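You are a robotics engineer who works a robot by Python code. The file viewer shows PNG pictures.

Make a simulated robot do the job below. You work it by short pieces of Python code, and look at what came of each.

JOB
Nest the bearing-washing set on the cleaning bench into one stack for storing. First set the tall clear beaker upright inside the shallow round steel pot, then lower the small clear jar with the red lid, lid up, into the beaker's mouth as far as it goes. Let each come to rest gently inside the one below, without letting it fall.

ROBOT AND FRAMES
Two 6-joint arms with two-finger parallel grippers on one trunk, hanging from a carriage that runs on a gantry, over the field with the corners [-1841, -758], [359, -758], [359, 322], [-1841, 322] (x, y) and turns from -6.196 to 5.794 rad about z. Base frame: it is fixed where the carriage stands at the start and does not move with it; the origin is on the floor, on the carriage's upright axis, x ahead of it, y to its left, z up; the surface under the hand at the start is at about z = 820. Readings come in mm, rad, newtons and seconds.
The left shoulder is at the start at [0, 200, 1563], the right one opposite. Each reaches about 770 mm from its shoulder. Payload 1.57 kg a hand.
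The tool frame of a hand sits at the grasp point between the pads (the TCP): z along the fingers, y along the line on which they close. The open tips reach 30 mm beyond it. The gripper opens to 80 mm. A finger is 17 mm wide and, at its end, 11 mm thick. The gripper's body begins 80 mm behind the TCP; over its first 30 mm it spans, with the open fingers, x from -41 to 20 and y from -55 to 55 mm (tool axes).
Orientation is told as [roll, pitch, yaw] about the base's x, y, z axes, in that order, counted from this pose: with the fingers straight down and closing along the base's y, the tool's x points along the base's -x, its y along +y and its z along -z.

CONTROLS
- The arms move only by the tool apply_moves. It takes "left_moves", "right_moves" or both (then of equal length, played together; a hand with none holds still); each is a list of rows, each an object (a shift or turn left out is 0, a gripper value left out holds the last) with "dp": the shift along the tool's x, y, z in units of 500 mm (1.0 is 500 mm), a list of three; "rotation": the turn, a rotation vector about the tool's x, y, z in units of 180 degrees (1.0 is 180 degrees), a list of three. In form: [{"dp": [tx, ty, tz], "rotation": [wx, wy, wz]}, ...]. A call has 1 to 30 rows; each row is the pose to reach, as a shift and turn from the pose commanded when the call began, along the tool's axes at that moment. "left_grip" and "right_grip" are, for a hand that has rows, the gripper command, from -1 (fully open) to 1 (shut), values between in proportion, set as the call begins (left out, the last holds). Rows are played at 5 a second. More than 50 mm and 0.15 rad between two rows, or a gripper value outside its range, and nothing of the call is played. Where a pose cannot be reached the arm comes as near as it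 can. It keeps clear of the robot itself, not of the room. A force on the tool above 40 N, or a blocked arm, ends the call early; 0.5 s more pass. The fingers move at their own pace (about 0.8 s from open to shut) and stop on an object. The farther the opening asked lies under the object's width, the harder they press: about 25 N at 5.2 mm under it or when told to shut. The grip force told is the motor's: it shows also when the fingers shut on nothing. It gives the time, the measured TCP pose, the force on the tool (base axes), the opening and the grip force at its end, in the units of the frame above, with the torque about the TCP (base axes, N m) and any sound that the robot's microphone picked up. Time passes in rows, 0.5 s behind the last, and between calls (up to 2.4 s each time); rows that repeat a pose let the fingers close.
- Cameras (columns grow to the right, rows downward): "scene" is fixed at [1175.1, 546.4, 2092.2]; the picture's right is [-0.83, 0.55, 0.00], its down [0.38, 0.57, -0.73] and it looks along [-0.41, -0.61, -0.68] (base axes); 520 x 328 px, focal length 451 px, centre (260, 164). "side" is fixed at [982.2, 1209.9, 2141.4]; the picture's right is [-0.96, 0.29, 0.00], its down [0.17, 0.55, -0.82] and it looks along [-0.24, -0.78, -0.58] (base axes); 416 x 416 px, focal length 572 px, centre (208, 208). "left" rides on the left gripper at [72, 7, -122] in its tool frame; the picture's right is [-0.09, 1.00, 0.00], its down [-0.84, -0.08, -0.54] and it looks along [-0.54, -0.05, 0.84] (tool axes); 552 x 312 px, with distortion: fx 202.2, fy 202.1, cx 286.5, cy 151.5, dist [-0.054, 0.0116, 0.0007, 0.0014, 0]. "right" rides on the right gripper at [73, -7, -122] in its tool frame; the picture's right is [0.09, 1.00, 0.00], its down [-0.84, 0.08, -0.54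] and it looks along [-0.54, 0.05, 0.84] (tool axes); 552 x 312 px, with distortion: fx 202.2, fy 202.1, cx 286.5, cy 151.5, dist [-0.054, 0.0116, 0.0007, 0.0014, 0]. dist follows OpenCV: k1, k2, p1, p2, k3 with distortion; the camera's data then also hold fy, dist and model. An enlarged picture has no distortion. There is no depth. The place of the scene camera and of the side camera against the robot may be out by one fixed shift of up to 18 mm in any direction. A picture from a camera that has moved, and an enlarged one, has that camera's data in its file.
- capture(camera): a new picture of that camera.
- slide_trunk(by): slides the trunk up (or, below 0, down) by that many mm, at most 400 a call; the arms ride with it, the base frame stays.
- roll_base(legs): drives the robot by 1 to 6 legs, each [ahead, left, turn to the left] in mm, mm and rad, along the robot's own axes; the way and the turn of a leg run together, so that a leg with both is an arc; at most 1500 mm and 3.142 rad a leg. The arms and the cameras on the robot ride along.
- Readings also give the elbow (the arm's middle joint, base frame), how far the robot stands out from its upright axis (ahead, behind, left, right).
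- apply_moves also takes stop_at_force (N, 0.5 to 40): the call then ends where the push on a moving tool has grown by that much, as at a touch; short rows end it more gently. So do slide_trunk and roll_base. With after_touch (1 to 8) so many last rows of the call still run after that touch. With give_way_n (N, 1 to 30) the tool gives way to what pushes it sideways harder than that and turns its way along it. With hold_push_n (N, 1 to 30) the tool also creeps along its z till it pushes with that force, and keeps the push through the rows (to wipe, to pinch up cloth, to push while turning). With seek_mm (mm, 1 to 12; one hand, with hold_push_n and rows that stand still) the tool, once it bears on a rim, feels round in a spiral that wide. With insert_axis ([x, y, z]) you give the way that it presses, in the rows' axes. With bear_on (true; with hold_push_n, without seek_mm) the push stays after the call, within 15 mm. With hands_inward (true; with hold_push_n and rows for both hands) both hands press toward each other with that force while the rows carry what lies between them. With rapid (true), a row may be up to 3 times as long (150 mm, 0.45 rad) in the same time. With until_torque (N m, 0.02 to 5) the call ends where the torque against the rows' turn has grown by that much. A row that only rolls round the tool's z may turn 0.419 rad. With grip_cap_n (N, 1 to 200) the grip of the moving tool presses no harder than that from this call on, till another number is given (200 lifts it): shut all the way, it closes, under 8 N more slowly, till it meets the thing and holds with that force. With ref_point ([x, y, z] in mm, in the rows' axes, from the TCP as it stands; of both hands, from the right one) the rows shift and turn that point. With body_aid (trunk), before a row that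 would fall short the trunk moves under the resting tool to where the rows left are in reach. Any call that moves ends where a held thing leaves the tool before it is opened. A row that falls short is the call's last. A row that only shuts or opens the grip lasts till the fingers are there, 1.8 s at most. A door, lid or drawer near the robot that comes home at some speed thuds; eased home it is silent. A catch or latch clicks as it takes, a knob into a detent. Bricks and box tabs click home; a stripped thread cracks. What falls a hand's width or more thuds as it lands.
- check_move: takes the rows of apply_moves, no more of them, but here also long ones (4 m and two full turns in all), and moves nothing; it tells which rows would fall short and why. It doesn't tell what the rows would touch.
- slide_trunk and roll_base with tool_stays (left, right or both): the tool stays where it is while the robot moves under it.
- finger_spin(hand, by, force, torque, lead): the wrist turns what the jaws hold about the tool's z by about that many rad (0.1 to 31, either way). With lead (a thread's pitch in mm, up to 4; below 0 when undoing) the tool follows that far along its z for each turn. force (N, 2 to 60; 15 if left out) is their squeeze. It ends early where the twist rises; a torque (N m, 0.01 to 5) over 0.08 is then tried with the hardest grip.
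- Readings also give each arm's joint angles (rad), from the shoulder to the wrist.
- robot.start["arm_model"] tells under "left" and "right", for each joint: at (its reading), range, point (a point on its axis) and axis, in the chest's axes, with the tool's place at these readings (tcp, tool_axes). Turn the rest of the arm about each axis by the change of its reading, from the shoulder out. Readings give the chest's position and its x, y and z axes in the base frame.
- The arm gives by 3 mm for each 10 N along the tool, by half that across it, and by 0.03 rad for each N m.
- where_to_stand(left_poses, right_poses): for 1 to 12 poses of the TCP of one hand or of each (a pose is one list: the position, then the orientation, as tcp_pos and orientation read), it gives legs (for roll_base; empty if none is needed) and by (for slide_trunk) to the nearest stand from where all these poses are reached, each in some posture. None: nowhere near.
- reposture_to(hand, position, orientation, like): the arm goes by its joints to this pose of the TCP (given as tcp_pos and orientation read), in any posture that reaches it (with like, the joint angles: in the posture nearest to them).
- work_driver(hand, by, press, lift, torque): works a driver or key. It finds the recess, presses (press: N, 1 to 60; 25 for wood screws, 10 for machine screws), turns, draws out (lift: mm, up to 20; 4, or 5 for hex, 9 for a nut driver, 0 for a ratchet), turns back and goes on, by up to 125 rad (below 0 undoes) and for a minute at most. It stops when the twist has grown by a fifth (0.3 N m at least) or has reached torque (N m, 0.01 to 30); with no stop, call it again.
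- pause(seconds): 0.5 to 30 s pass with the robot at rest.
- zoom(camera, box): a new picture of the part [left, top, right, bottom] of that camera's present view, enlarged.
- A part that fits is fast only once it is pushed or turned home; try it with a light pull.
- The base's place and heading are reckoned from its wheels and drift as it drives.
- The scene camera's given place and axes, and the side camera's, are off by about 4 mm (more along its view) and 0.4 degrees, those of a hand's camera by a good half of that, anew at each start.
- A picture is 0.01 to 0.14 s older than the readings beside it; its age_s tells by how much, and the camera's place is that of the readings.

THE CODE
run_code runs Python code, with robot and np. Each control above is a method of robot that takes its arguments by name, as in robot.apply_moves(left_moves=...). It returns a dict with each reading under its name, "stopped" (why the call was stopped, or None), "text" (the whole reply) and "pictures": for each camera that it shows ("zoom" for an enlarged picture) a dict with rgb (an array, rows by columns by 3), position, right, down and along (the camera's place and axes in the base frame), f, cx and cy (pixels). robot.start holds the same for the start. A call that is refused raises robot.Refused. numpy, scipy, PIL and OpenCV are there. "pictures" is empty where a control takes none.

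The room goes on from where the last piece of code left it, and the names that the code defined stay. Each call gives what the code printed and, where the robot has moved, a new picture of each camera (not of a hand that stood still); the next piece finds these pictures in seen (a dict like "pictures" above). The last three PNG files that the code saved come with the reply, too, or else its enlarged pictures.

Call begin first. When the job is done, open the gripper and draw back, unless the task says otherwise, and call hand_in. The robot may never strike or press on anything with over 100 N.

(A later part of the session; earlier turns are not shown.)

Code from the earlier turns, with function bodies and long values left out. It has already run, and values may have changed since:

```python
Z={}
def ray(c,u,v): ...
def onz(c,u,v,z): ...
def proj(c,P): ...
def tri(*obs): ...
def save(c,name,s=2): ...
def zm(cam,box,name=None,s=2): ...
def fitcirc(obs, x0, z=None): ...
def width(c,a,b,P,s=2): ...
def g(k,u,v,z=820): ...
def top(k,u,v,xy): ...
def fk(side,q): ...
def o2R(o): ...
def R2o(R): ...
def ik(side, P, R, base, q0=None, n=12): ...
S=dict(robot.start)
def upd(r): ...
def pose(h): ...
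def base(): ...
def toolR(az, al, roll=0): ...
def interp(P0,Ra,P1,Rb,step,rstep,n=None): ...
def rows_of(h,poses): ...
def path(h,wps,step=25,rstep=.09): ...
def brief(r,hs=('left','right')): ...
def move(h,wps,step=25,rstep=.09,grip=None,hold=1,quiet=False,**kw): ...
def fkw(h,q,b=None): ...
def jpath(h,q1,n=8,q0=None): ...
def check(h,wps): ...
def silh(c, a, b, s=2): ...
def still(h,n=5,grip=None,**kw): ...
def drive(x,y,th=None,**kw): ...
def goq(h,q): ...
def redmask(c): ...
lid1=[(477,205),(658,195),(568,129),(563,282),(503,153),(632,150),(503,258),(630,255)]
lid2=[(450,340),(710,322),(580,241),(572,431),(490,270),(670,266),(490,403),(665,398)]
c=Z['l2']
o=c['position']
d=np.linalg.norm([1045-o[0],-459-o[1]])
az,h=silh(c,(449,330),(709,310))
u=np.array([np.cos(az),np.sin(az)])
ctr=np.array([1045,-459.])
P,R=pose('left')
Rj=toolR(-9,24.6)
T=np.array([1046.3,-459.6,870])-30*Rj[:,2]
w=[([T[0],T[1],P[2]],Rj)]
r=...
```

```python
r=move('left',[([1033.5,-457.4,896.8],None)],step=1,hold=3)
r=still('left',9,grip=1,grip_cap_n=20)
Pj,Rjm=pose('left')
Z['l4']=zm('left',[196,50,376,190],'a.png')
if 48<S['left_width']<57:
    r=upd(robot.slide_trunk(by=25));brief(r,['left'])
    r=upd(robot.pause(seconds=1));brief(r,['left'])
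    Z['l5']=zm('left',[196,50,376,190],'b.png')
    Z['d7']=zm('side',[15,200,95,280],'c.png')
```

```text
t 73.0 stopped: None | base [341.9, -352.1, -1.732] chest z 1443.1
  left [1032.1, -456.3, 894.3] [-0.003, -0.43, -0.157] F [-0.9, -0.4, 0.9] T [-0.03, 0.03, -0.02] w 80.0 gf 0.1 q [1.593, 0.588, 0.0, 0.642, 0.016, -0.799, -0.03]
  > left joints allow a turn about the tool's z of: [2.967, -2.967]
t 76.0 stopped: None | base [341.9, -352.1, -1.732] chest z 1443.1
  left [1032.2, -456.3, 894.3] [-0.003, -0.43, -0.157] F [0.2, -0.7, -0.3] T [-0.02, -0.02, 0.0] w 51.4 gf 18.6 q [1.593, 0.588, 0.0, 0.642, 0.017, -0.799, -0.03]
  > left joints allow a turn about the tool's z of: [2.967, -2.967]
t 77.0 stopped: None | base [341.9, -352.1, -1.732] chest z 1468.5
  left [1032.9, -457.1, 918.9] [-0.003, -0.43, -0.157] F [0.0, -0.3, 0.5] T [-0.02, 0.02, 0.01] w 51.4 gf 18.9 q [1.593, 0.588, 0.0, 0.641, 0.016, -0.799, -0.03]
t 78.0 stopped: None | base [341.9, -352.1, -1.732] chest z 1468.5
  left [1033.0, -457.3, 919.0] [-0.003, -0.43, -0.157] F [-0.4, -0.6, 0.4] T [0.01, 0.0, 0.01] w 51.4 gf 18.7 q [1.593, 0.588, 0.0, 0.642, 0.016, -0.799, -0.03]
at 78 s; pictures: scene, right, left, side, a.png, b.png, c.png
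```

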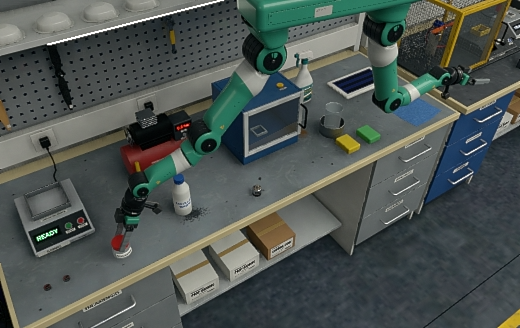

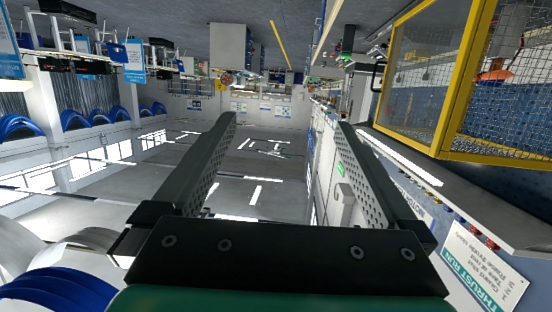

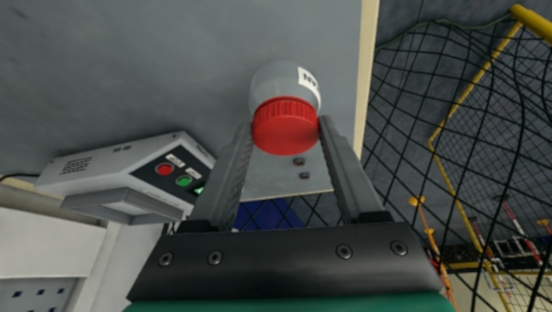

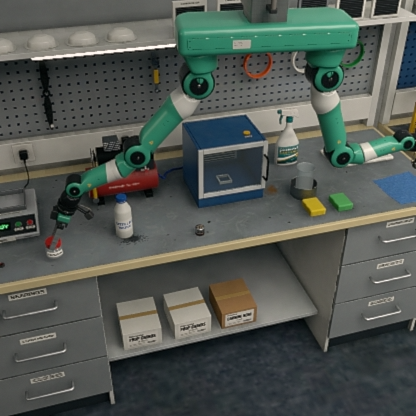

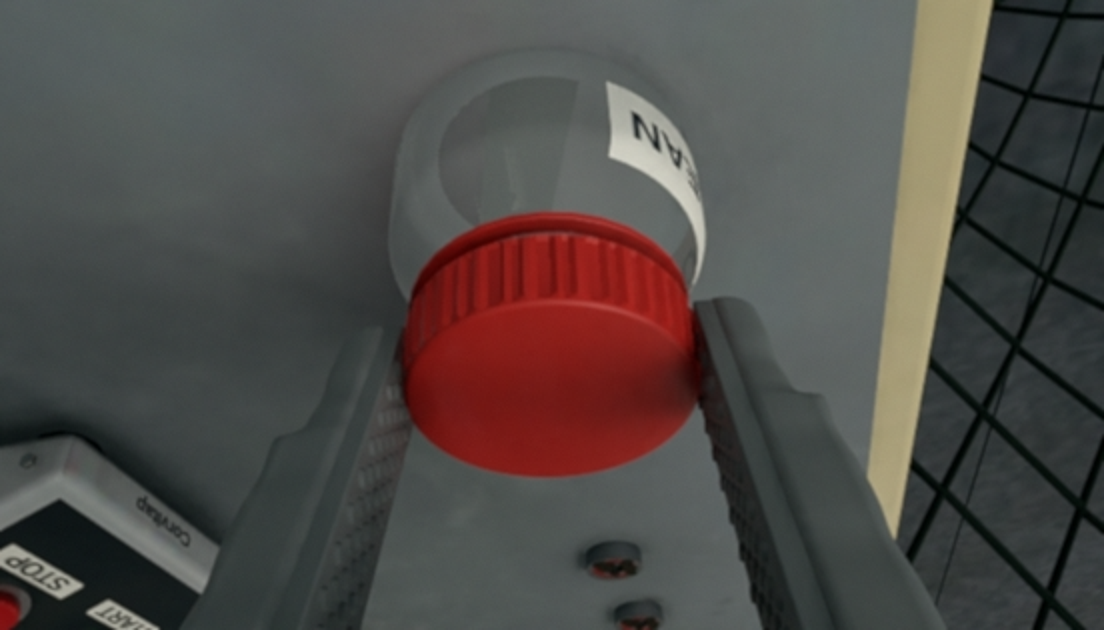

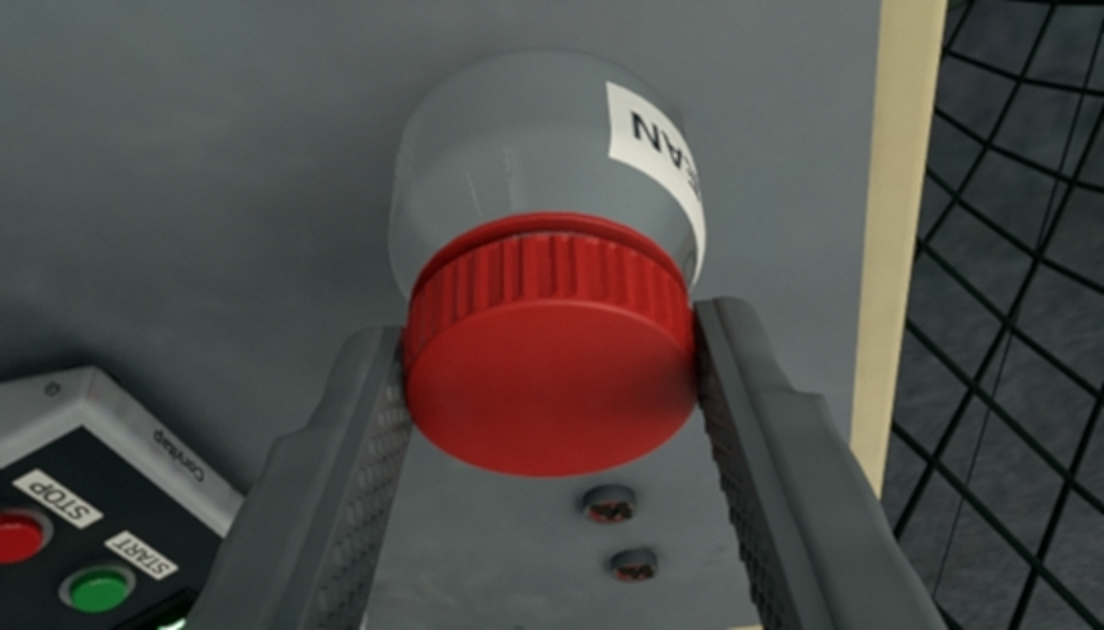

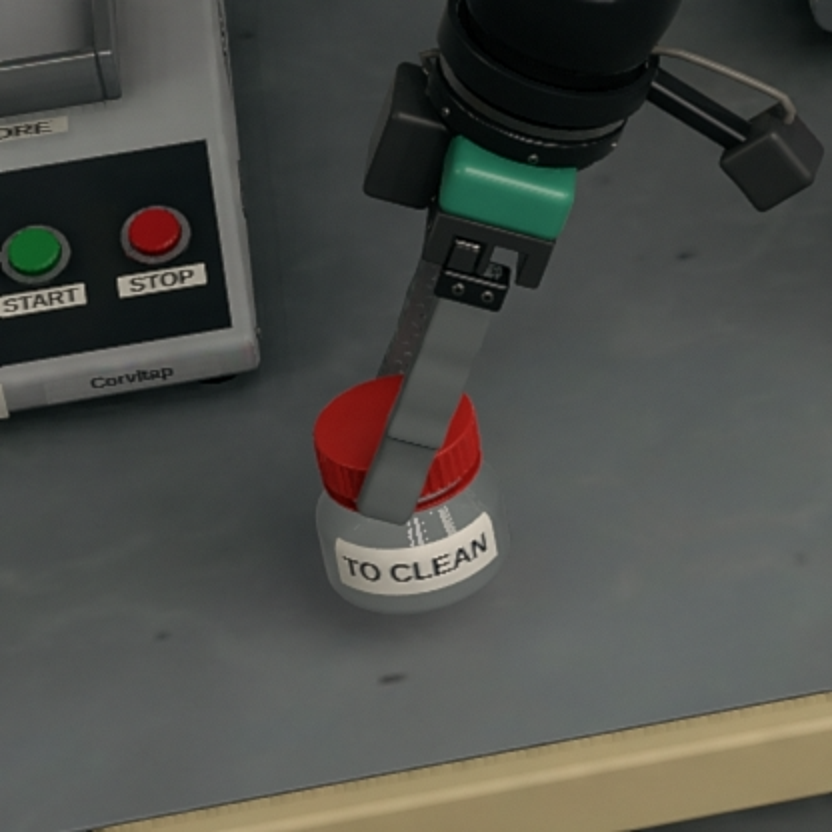

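```python
jar_t=Rjm.T@(np.array([1044.3,-458.5,820])-Pj); jar_ax=Rjm.T@np.array([0,0,1.]);print(jar_t,jar_ax)
def jar():
    P,R=pose('left');return P+R@jar_t,R@jar_ax
r=upd(robot.slide_trunk(by=160));brief(r,['left'])
r=drive(330,-150);brief(r,['left'])
r=drive(-500,-85);brief(r,['left'])
r=upd(robot.roll_base(legs=[[0,0,float(np.radians(-36))]]));brief(r)
print(jar())
Z['l6']=zm('left',[166,0,406,170],'a.png')
Z['s6']=zm('scene',[290,60,410,150],'b.png')
```

```text
[19.8  -0.06 72.66] [-0.42 -0.   -0.91]
t 80.6 stopped: None | base [341.9, -352.1, -1.732] chest z 1626.9
  left [1032.5, -456.6, 1080.2] [-0.003, -0.43, -0.157] F [0.3, 0.5, -0.2] T [-0.01, 0.01, -0.03] w 51.4 gf 19.3 q [1.593, 0.59, 0.0, 0.639, 0.016, -0.798, -0.03]
t 88.1 stopped: None | base [322.3, -148.2, -1.728] chest z 1627.0
  left [1019.4, -251.3, 1079.8] [-0.004, -0.431, -0.155] F [0.2, 0.3, -0.7] T [-0.03, 0.0, -0.02] w 51.4 gf 19.3 q [1.593, 0.588, 0.0, 0.642, 0.016, -0.799, -0.03]
t 92.5 stopped: None | base [-485.8, -87.4, -1.733] chest z 1627.9
  left [206.0, -188.9, 1080.4] [-0.003, -0.431, -0.157] F [-0.3, -0.1, -0.2] T [0.0, 0.0, 0.04] w 51.4 gf 18.7 q [1.593, 0.588, 0.0, 0.642, 0.016, -0.799, -0.03]
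t 97.8 stopped: None | base [-486.7, -86.9, -2.353] chest z 1627.9
  left [15.8, -574.5, 1080.6] [-0.003, -0.431, -0.78] F [0.3, -0.3, -0.1] T [-0.01, 0.0, -0.02] w 51.4 gf 19.2 q [1.593, 0.588, 0.0, 0.642, 0.016, -0.799, -0.03]
  right [-1039.4, 407.3, 1298.4] [-0.006, -1.298, 2.436] F [0.4, 0.7, -0.1] T [-0.02, 0.0, -0.01] w 80.0 gf 0.0 q [1.503, 0.187, 0.0, 1.621, 0.007, -0.51, -0.009]
(array([  24.4 , -583.4 , 1006.31]), array([-0.,  0.,  1.]))
at 98 s; pictures: scene, right, left, side, a.png, b.png
```

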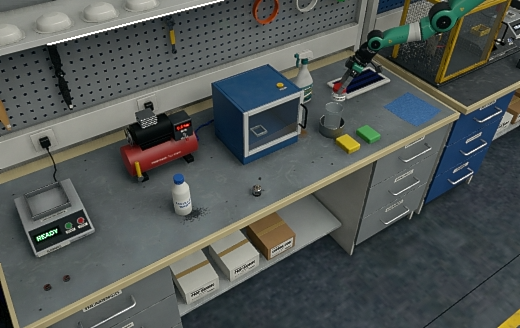

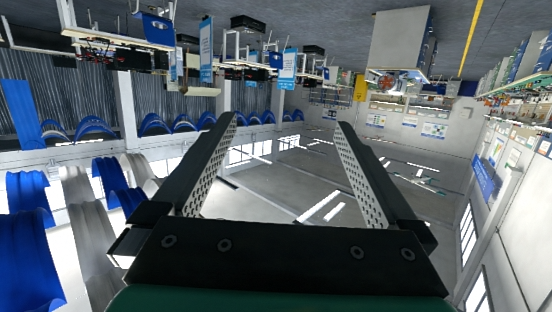

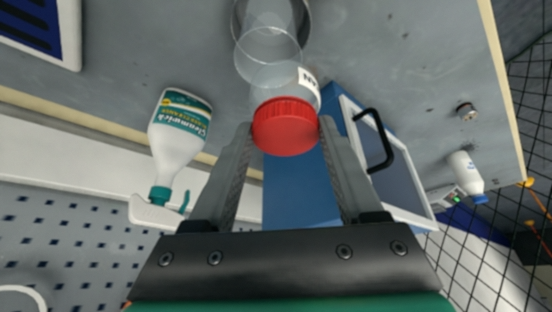

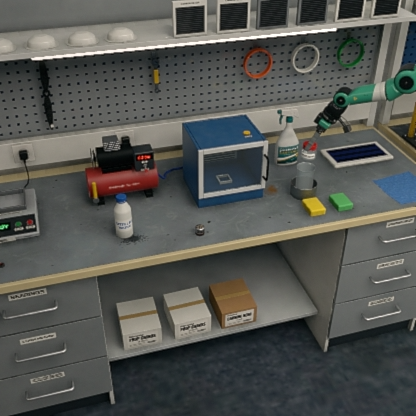

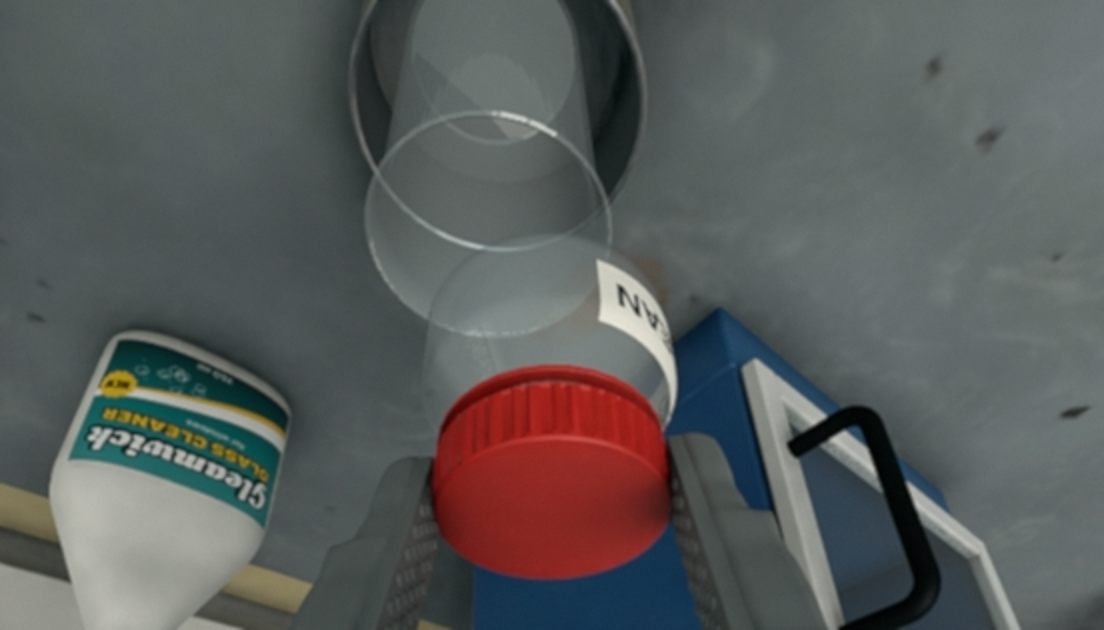

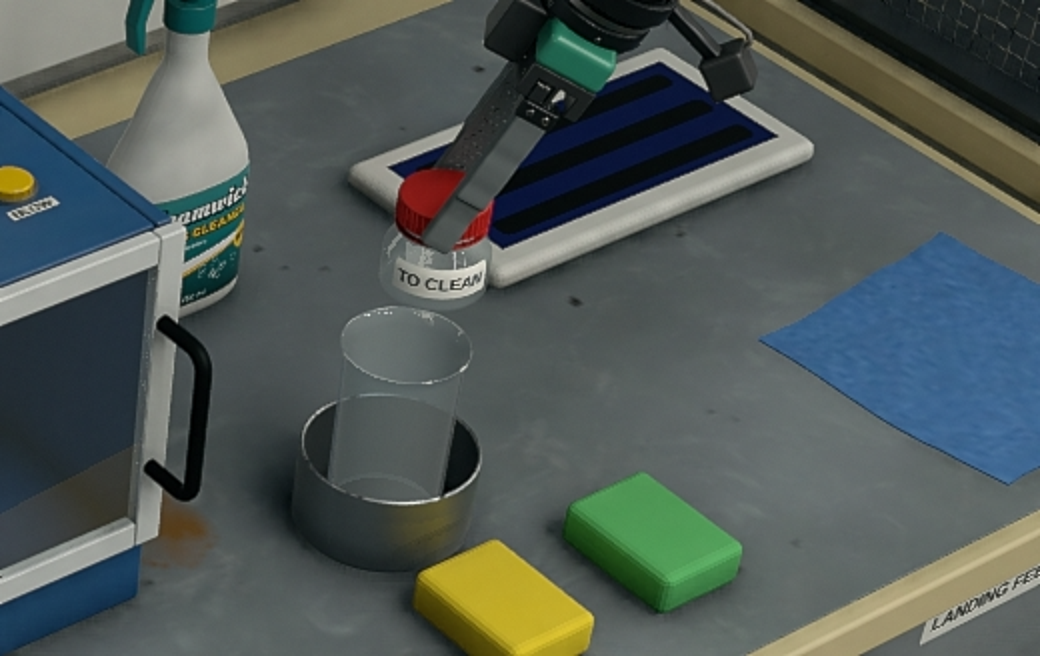

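```python
rim6=[(364,213),(613,232),(495,111),(487,336),(400,140),(575,147),(400,300),(570,309)]
for z in (944,948,952): print(z,fitcirc([(Z['l6'],rim6,2)],[17,-599,38,0],z))
print('pot',fitcirc([(Z['l6'],[(349,80),(648,100),(500,252),(400,207),(600,213),(370,5),(620,10)],2)],[17,-599,54,0],872))
BK=fitcirc([(Z['l6'],rim6,2)],[17,-599,38,0],948)[0][:2]
def jar_to(xy,z=None,ax=None,R=None):
    P,R0_=pose('left');R=R0_ if R is None else R
    j=jar()[0];t=np.array([xy[0],xy[1],j[2] if z is None else z]);return (t-R@jar_t,R)
w=[jar_to(BK)]
if check('left',w):
    r=move('left',w,step=5,hold=3);print(jar())
    r=upd(robot.slide_trunk(by=-45,stop_at_force=3));brief(r,['left']);print(jar())
    Z['l7']=zm('left',[196,20,376,160],'a.png')
    Z['s7']=zm('scene',[295,80,381,134],'b.png')
    Z['d7']=zm('side',[272,132,342,202],'c.png')
```

```text
944 (array([  17. , -604.3,   39.8]), array([ 0.1,  0.8, -0.3, -0.2, -0.4,  0.1,  0.5, -0.8]))
948 (array([  15.5, -602.2,   39. ]), array([ 0.1,  0.8, -0.3, -0.2, -0.3,  0.1,  0.5, -0.8]))
952 (array([  14. , -600. ,   38.3]), array([ 0.1,  0.8, -0.3, -0.2, -0.3,  0.1,  0.5, -0.7]))
pot (array([  18. , -600.5,   55.4]), array([ 0.1,  0.5,  0.1, -0. , -0.3, -0.1, -0.3]))
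every row is in reach
t 99.5 stopped: None | base [-486.7, -86.9, -2.353] chest z 1627.9
  left [7.1, -593.0, 1081.6] [-0.003, -0.431, -0.78] F [-0.8, -0.7, -0.9] T [0.0, 0.01, -0.03] w 51.4 gf 19.2 q [1.546, 0.642, 0.0, 0.538, -0.012, -0.75, 0.035]
  > left joints allow a turn about the tool's z of: [2.967, -2.967]
(array([  15.7 , -601.9 , 1007.31]), array([-0.,  0.,  1.]))
t 103.0 stopped: None | base [-486.7, -86.9, -2.353] chest z 1584.0
  left [7.5, -593.7, 1035.5] [-0.003, -0.431, -0.78] F [-0.2, -0.7, 0.8] T [0.0, -0.04, -0.03] w 51.4 gf 18.8 q [1.545, 0.646, 0.0, 0.531, -0.014, -0.745, 0.037]
(array([  16.1 , -602.6 ,  961.21]), array([-0.,  0.,  1.]))
at 103 s; pictures: scene, right, left, side, a.png, b.png, c.png
```

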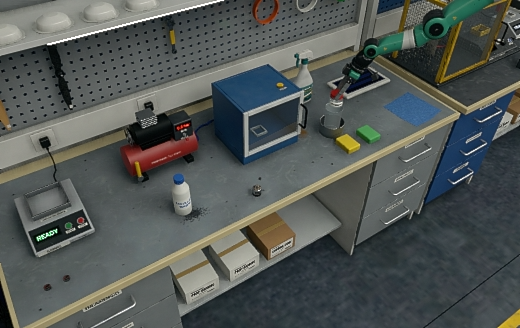

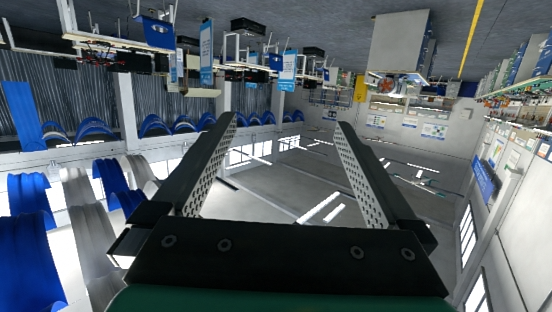

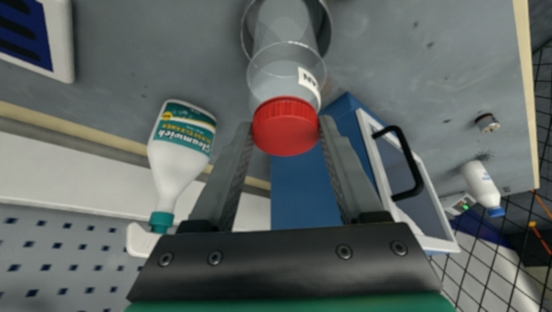

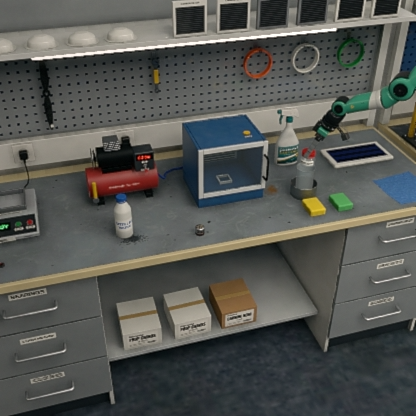

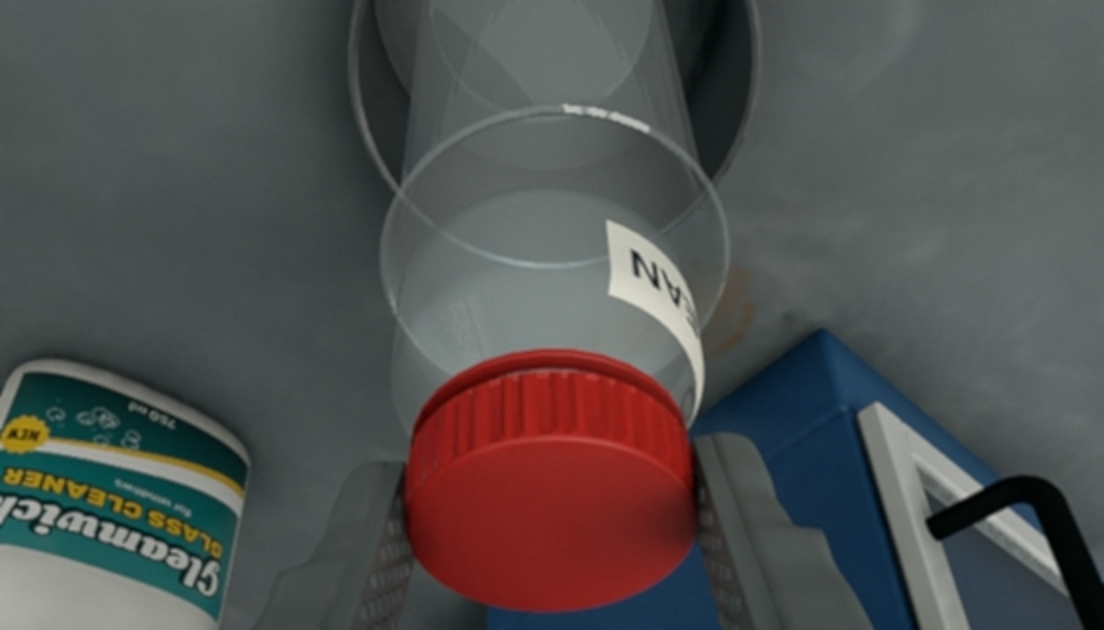

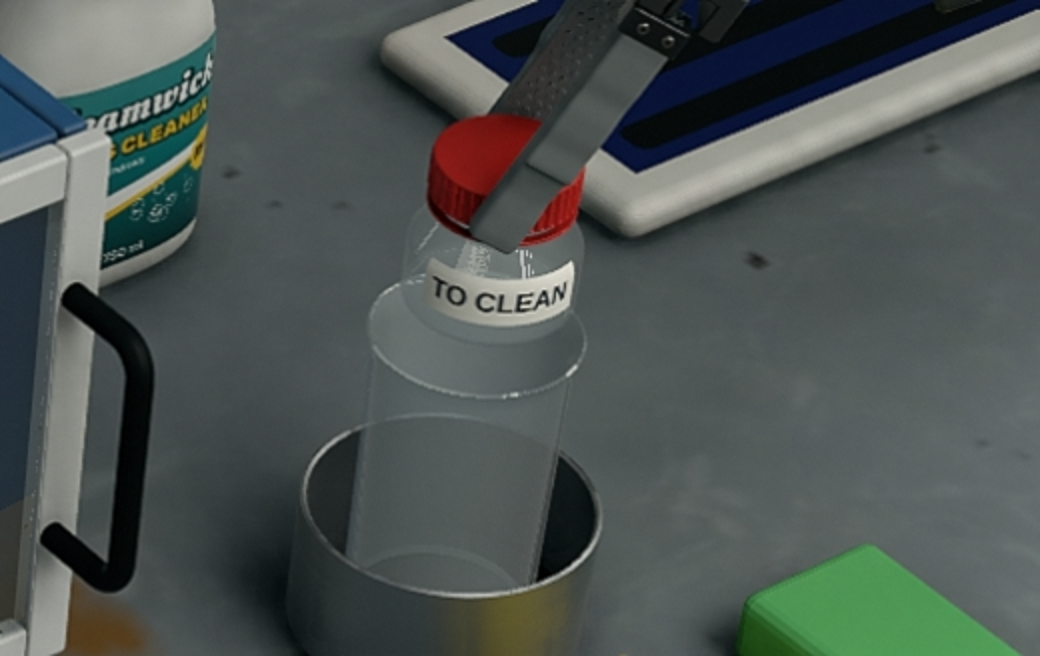

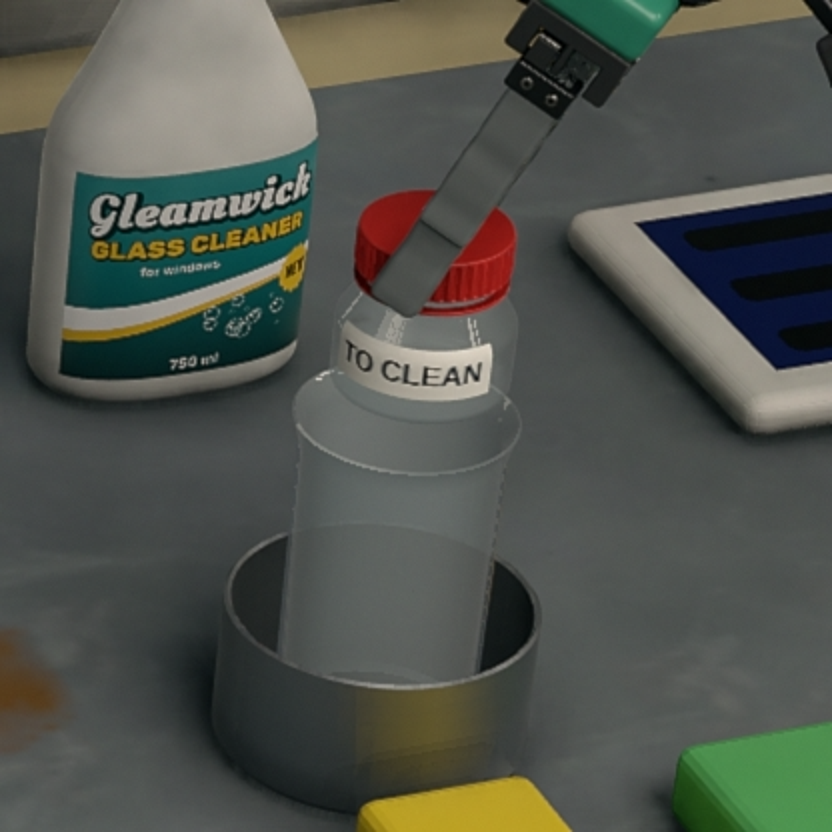

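```python
rim7=[(379,260),(731,245),(555,103),(430,151),(680,150),(400,322),(712,310)]
for z in (944,946,948,950): print(z,fitcirc([(Z['l7'],rim7,2)],[17,-599,38,0],z))
print('both',fitcirc([(Z['l7'],rim7,2),(Z['l6'],rim6,2)],[17,-599,38,948]))
lid7=[(405,520),(698,508),(552,436),(550,612),(450,465),(650,459),(450,583),(650,582)]
print('lid',fitcirc([(Z['l7'],lid7,2)],[17,-599,26,0],jar()[0][2]+58.4),jar())
def line(c,a,b):
    az,h=silh(c,a,b);o=c['position'];u=np.array([np.cos(az),np.sin(az)]);n=np.array([-u[1],u[0]]);d=np.linalg.norm(o[:2]-[16,-601]);return n,n@o[:2],2*d*np.sin(h)
for k,jb,bk in (('s7',((403,262),(581,280)),((367,326),(587,350))),('d7',((332,330),(516,345)),((292,412),(522,428))),('l7',((391,375),(706,370)),((379,260),(731,245)))):
    n,a,wa=line(Z[k],*jb);n2,b,wb=line(Z[k],*bk);p=np.array([16,-601.])
    print(k,n,'jar-beaker along n',(a-n@p)-(b-n2@p),wa,wb)
```

```text
944 (array([  18.4, -602.7,   39.9]), array([ 0.3,  0.6,  0.1, -0. , -0.5, -0.3, -0.2]))
946 (array([  17.3, -601.5,   39.4]), array([ 0.3,  0.6,  0.1, -0. , -0.5, -0.3, -0.2]))
948 (array([  16.2, -600.4,   38.9]), array([ 0.3,  0.6,  0.1, -0. , -0.5, -0.3, -0.2]))
950 (array([  15.2, -599.3,   38.5]), array([ 0.3,  0.6,  0.1, -0. , -0.5, -0.3, -0.2]))
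both (array([  13.2, -598. ,   37.8,  954.5]), array([-0.4,  0.8,  0.9,  0.2,  0.3, -1.4, -0.4,  0.6,  0.2, -0.8,  0.4, -0.4, -0.6,  1.3, -0.8]))
lid (array([  14.7, -603.1,   26.3]), array([ 0.5,  0.4,  0.1,  1. , -0.1, -0.4, -1. , -0.6])) (array([  16.1 , -602.6 ,  961.21]), array([-0.,  0.,  1.]))
s7 [ 0.7  -0.71] jar-beaker along n -2.0428261094376694 62.92271315751176 78.67922976773656
d7 [ 0.88 -0.47] jar-beaker along n -2.5658746515241546 62.27659706033705 78.40074418113025
l7 [0.74 0.67] jar-beaker along n -2.599691070854817 63.60896505265685 78.01637548785328
at 103 s; pictures: none, as the robot has not moved
```

```python
P,R=pose('left')
r=move('left',[(P+[3.0,.7,0],None)],step=1.5,hold=3);print(jar())
for by in (-12,-8,-8):
    r=upd(robot.slide_trunk(by=by,stop_at_force=2));brief(r,['left']);print(jar())
    if r['stopped']:break
r=upd(robot.pause(seconds=1));brief(r,['left'])
Z['l8']=zm('left',[196,20,376,160],'a.png')
Z['s8']=zm('scene',[295,80,381,134],'b.png')
Z['d8']=zm('side',[272,132,342,202],'c.png')
```

```text
t 104.3 stopped: None | base [-486.7, -86.9, -2.353] chest z 1584.0
  left [9.3, -593.5, 1035.9] [-0.003, -0.431, -0.78] F [0.6, 0.6, 0.3] T [0.01, 0.0, -0.01] w 51.4 gf 18.6 q [1.552, 0.663, 0.0, 0.496, -0.01, -0.728, 0.028]
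  > left joints allow a turn about the tool's z of: [2.967, -2.967]
(array([  17.9 , -602.4 ,  961.61]), array([-0.,  0.,  1.]))
t 105.7 stopped: None | base [-486.7, -86.9, -2.353] chest z 1571.0
  left [9.2, -592.1, 1023.5] [-0.003, -0.431, -0.78] F [0.4, -0.6, -0.5] T [-0.01, 0.01, -0.02] w 51.4 gf 19.4 q [1.552, 0.661, 0.0, 0.497, -0.01, -0.728, 0.028]
(array([  17.8 , -601.  ,  949.21]), array([-0.,  0.,  1.]))
t 106.7 stopped: None | base [-486.7, -86.9, -2.353] chest z 1563.0
  left [9.3, -592.1, 1015.6] [-0.003, -0.431, -0.78] F [-0.1, 0.5, -0.2] T [-0.01, 0.0, 0.01] w 51.4 gf 18.9 q [1.552, 0.665, 0.0, 0.494, -0.009, -0.726, 0.028]
(array([  17.9 , -601.  ,  941.31]), array([-0.,  0.,  1.]))
t 107.9 stopped: None | base [-486.7, -86.9, -2.353] chest z 1554.6
  left [9.8, -592.3, 1007.8] [-0.003, -0.431, -0.78] F [-0.1, -0.4, -0.3] T [-0.01, -0.01, -0.02] w 51.4 gf 19.1 q [1.552, 0.663, 0.0, 0.496, -0.009, -0.728, 0.028]
(array([  18.4 , -601.2 ,  933.51]), array([-0.,  0.,  1.]))
t 108.9 stopped: None | base [-486.7, -86.9, -2.353] chest z 1554.7
  left [9.7, -592.3, 1007.8] [-0.003, -0.431, -0.78] F [-0.1, 0.4, -0.7] T [0.05, 0.0, 0.01] w 51.4 gf 19.0 q [1.552, 0.663, 0.0, 0.496, -0.009, -0.728, 0.028]
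at 109 s; pictures: scene, right, left, side, a.png, b.png, c.png
```

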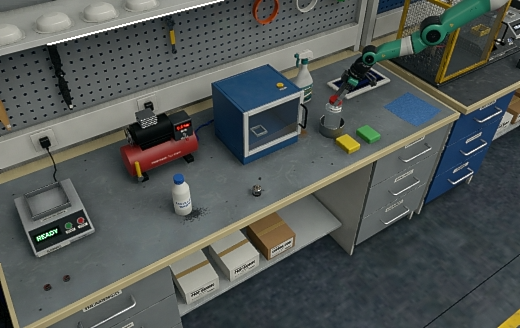

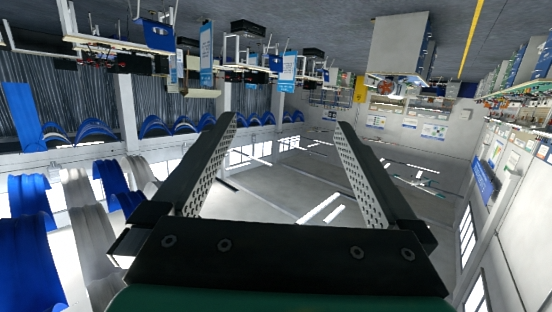

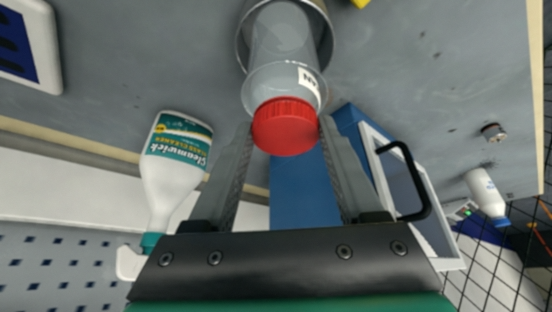

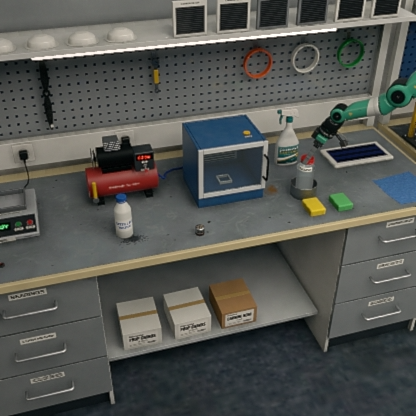

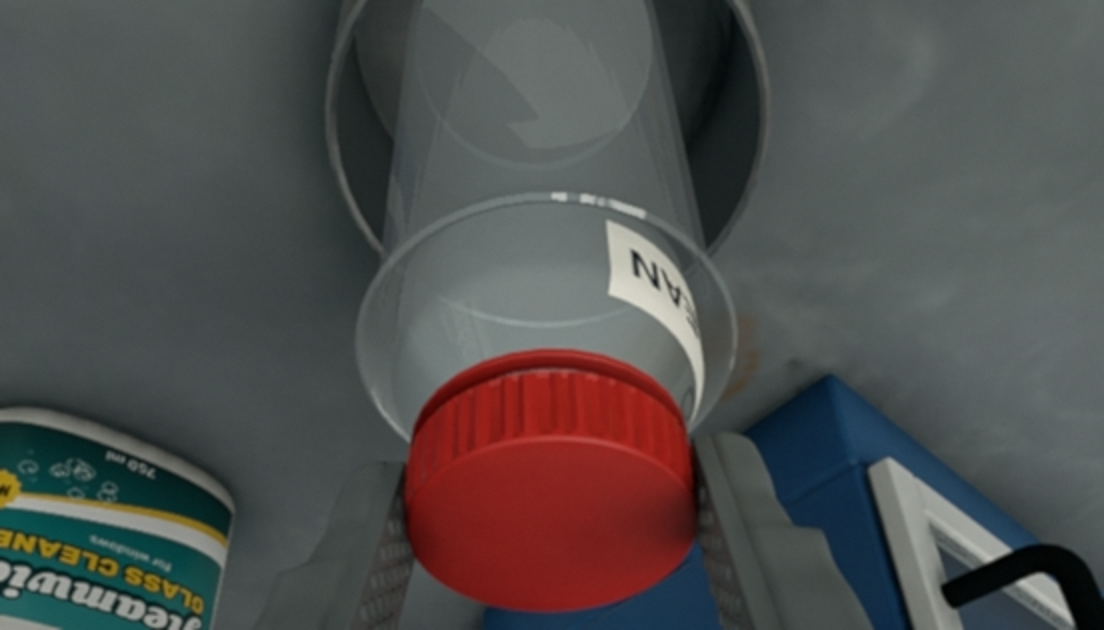

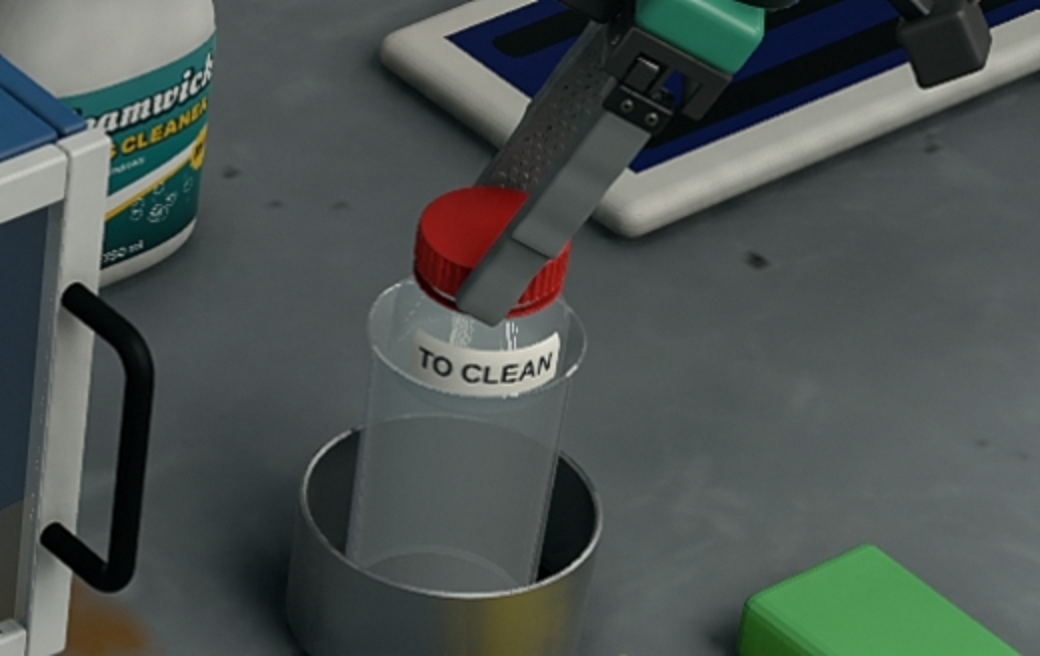

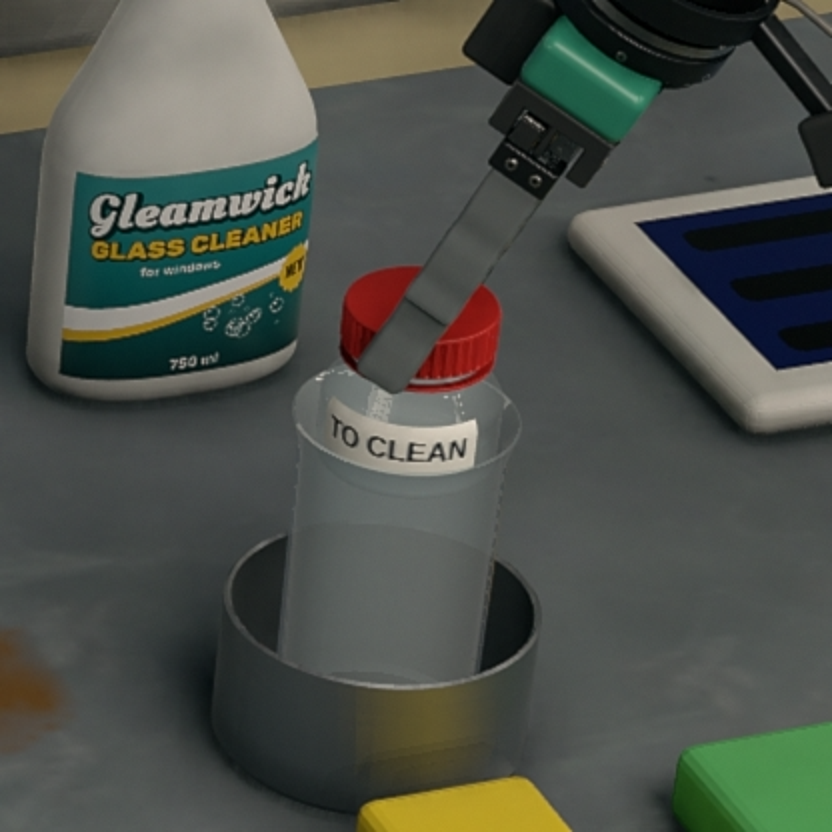

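```python
for by in (-7,-7,-6,-5):
    r=upd(robot.slide_trunk(by=by,stop_at_force=2));brief(r,['left']);print(jar())
    if r['stopped']:break
r=upd(robot.pause(seconds=1));brief(r,['left'])
Z['l8']=zm('left',[196,20,376,160],'a.png')
Z['s8']=zm('scene',[295,80,381,134],'b.png')
Z['d8']=zm('side',[272,132,342,202],'c.png')
```

```text
t 109.9 stopped: None | base [-486.7, -86.9, -2.353] chest z 1548.3
  left [9.8, -592.7, 1001.4] [-0.003, -0.431, -0.78] F [0.3, -1.0, 0.5] T [0.01, 0.02, -0.02] w 51.4 gf 19.1 q [1.552, 0.661, 0.0, 0.497, -0.009, -0.728, 0.028]
(array([  18.4 , -601.6 ,  927.11]), array([-0.,  0.,  1.]))
t 111.1 stopped: None | base [-486.7, -86.9, -2.353] chest z 1541.0
  left [8.8, -592.4, 992.3] [-0.003, -0.431, -0.78] F [-0.2, 0.5, 0.1] T [0.02, -0.01, -0.01] w 51.4 gf 18.8 q [1.552, 0.663, 0.0, 0.494, -0.009, -0.726, 0.028]
(array([  17.4 , -601.3 ,  918.01]), array([-0.,  0.,  1.]))
t 112.1 stopped: None | base [-486.7, -86.9, -2.353] chest z 1533.8
  left [8.5, -590.6, 988.9] [-0.003, -0.431, -0.78] F [-0.2, -0.2, -0.4] T [0.0, -0.01, -0.02] w 51.4 gf 19.1 q [1.552, 0.66, 0.0, 0.501, -0.009, -0.73, 0.028]
(array([  17.1 , -599.5 ,  914.61]), array([-0.,  0.,  1.]))
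t 113.0 stopped: None | base [-486.7, -86.9, -2.353] chest z 1529.8
  left [9.9, -593.0, 982.0] [-0.003, -0.431, -0.78] F [0.2, -0.4, 0.0] T [-0.02, 0.0, 0.0] w 51.4 gf 18.9 q [1.552, 0.672, 0.0, 0.471, -0.009, -0.712, 0.026]
(array([  18.5 , -601.9 ,  907.71]), array([-0.,  0.,  1.]))
t 114.0 stopped: None | base [-486.7, -86.9, -2.353] chest z 1529.8
  left [9.5, -592.7, 981.7] [-0.003, -0.431, -0.78] F [-0.3, 0.5, -0.4] T [-0.01, 0.03, -0.02] w 51.4 gf 18.8 q [1.552, 0.67, 0.0, 0.475, -0.009, -0.714, 0.028]
at 114 s; pictures: scene, right, left, side, a.png, b.png, c.png
```

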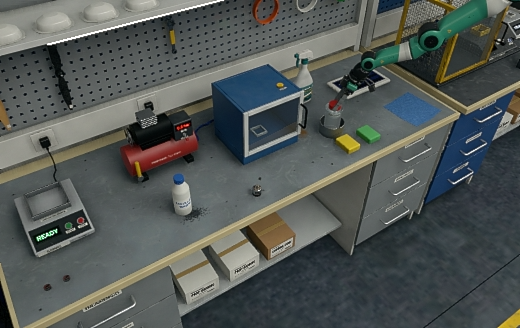

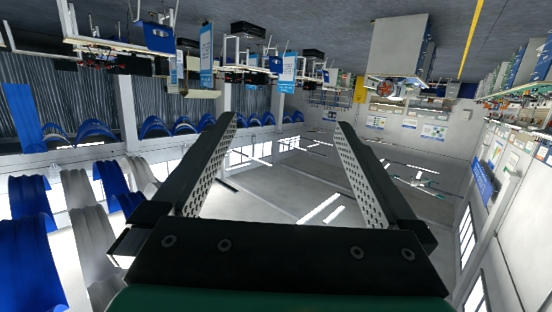

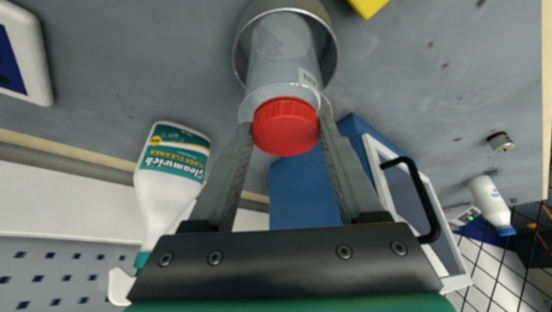

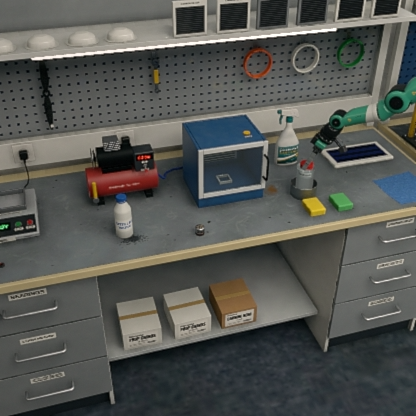

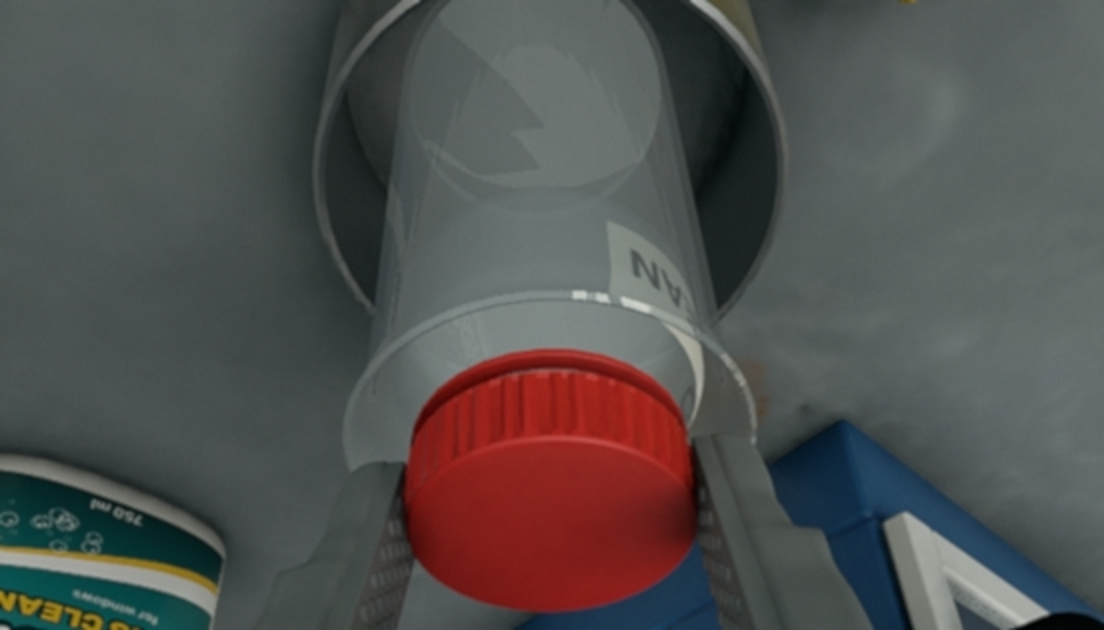

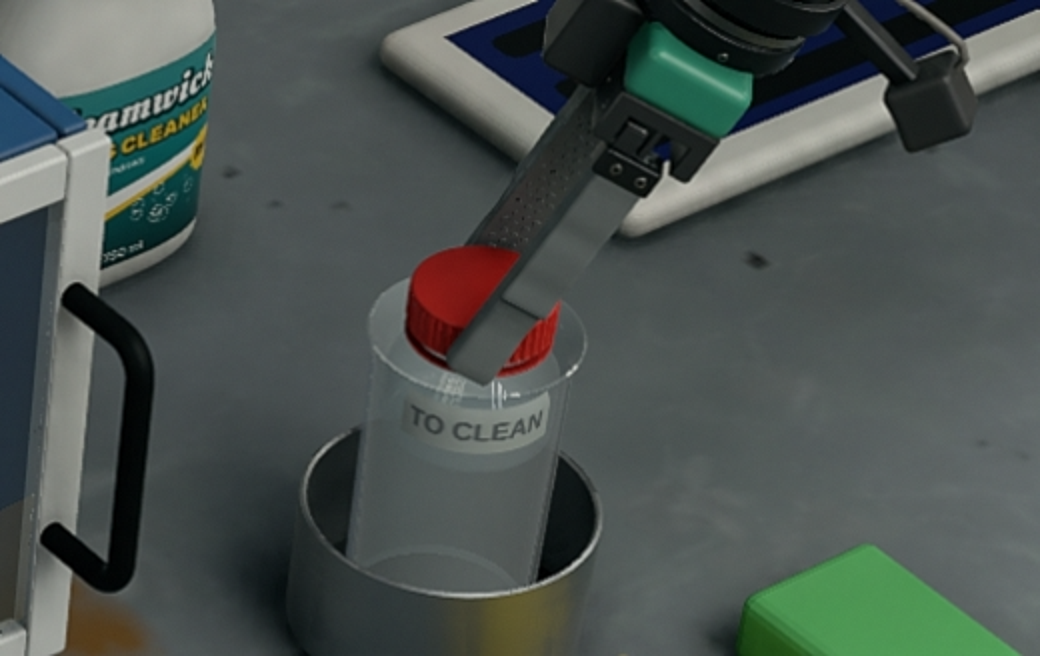

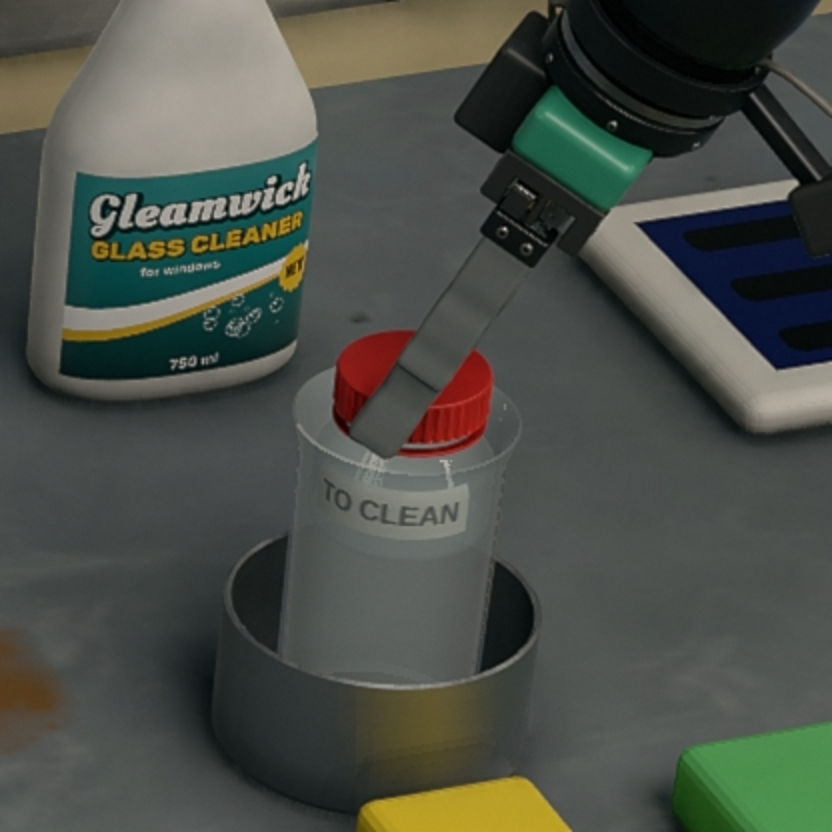

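```python
P,R=pose('left')
w=[(P+[0,0,-9],None)]
if check('left',w):
    r=move('left',w,step=.6,hold=2,stop_at_force=1.5);print(jar())
r=upd(robot.pause(seconds=1));brief(r,['left'])
Z['l9']=zm('left',[216,60,356,160],'a.png')
Z['s9']=zm('scene',[295,80,381,134],'b.png')
Z['d9']=zm('side',[272,132,342,202],'c.png')
```

```text
every row is in reach
t 115.8 stopped: stopped in row 6 (left hand): the force on the tool changed by as much as was asked; the commanded pose now lies on the row's line, as far along as the tool got | base [-486.7, -86.9, -2.353] chest z 1528.5
  left [8.1, -592.9, 980.7] [-0.003, -0.431, -0.78] F [0.6, 0.0, 0.7] T [0.02, 0.0, 0.01] w 51.4 gf 18.2 q [1.548, 0.674, 0.0, 0.466, -0.012, -0.709, 0.031]
  > left joints allow a turn about the tool's z of: [2.967, -2.967]
  > stopped in row 6 (left hand): the force on the tool changed by as much as was asked; the commanded pose now lies on the row's line, as far along as the tool got
(array([  16.7 , -601.8 ,  906.41]), array([-0.,  0.,  1.]))
t 116.8 stopped: None | base [-486.7, -86.9, -2.353] chest z 1528.5
  left [9.3, -593.0, 980.5] [-0.003, -0.431, -0.78] F [-0.5, -0.5, 0.6] T [0.02, 0.03, -0.03] w 51.4 gf 19.1 q [1.552, 0.672, 0.0, 0.471, -0.009, -0.71, 0.026]
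at 117 s; pictures: scene, side, a.png, b.png, c.png
```

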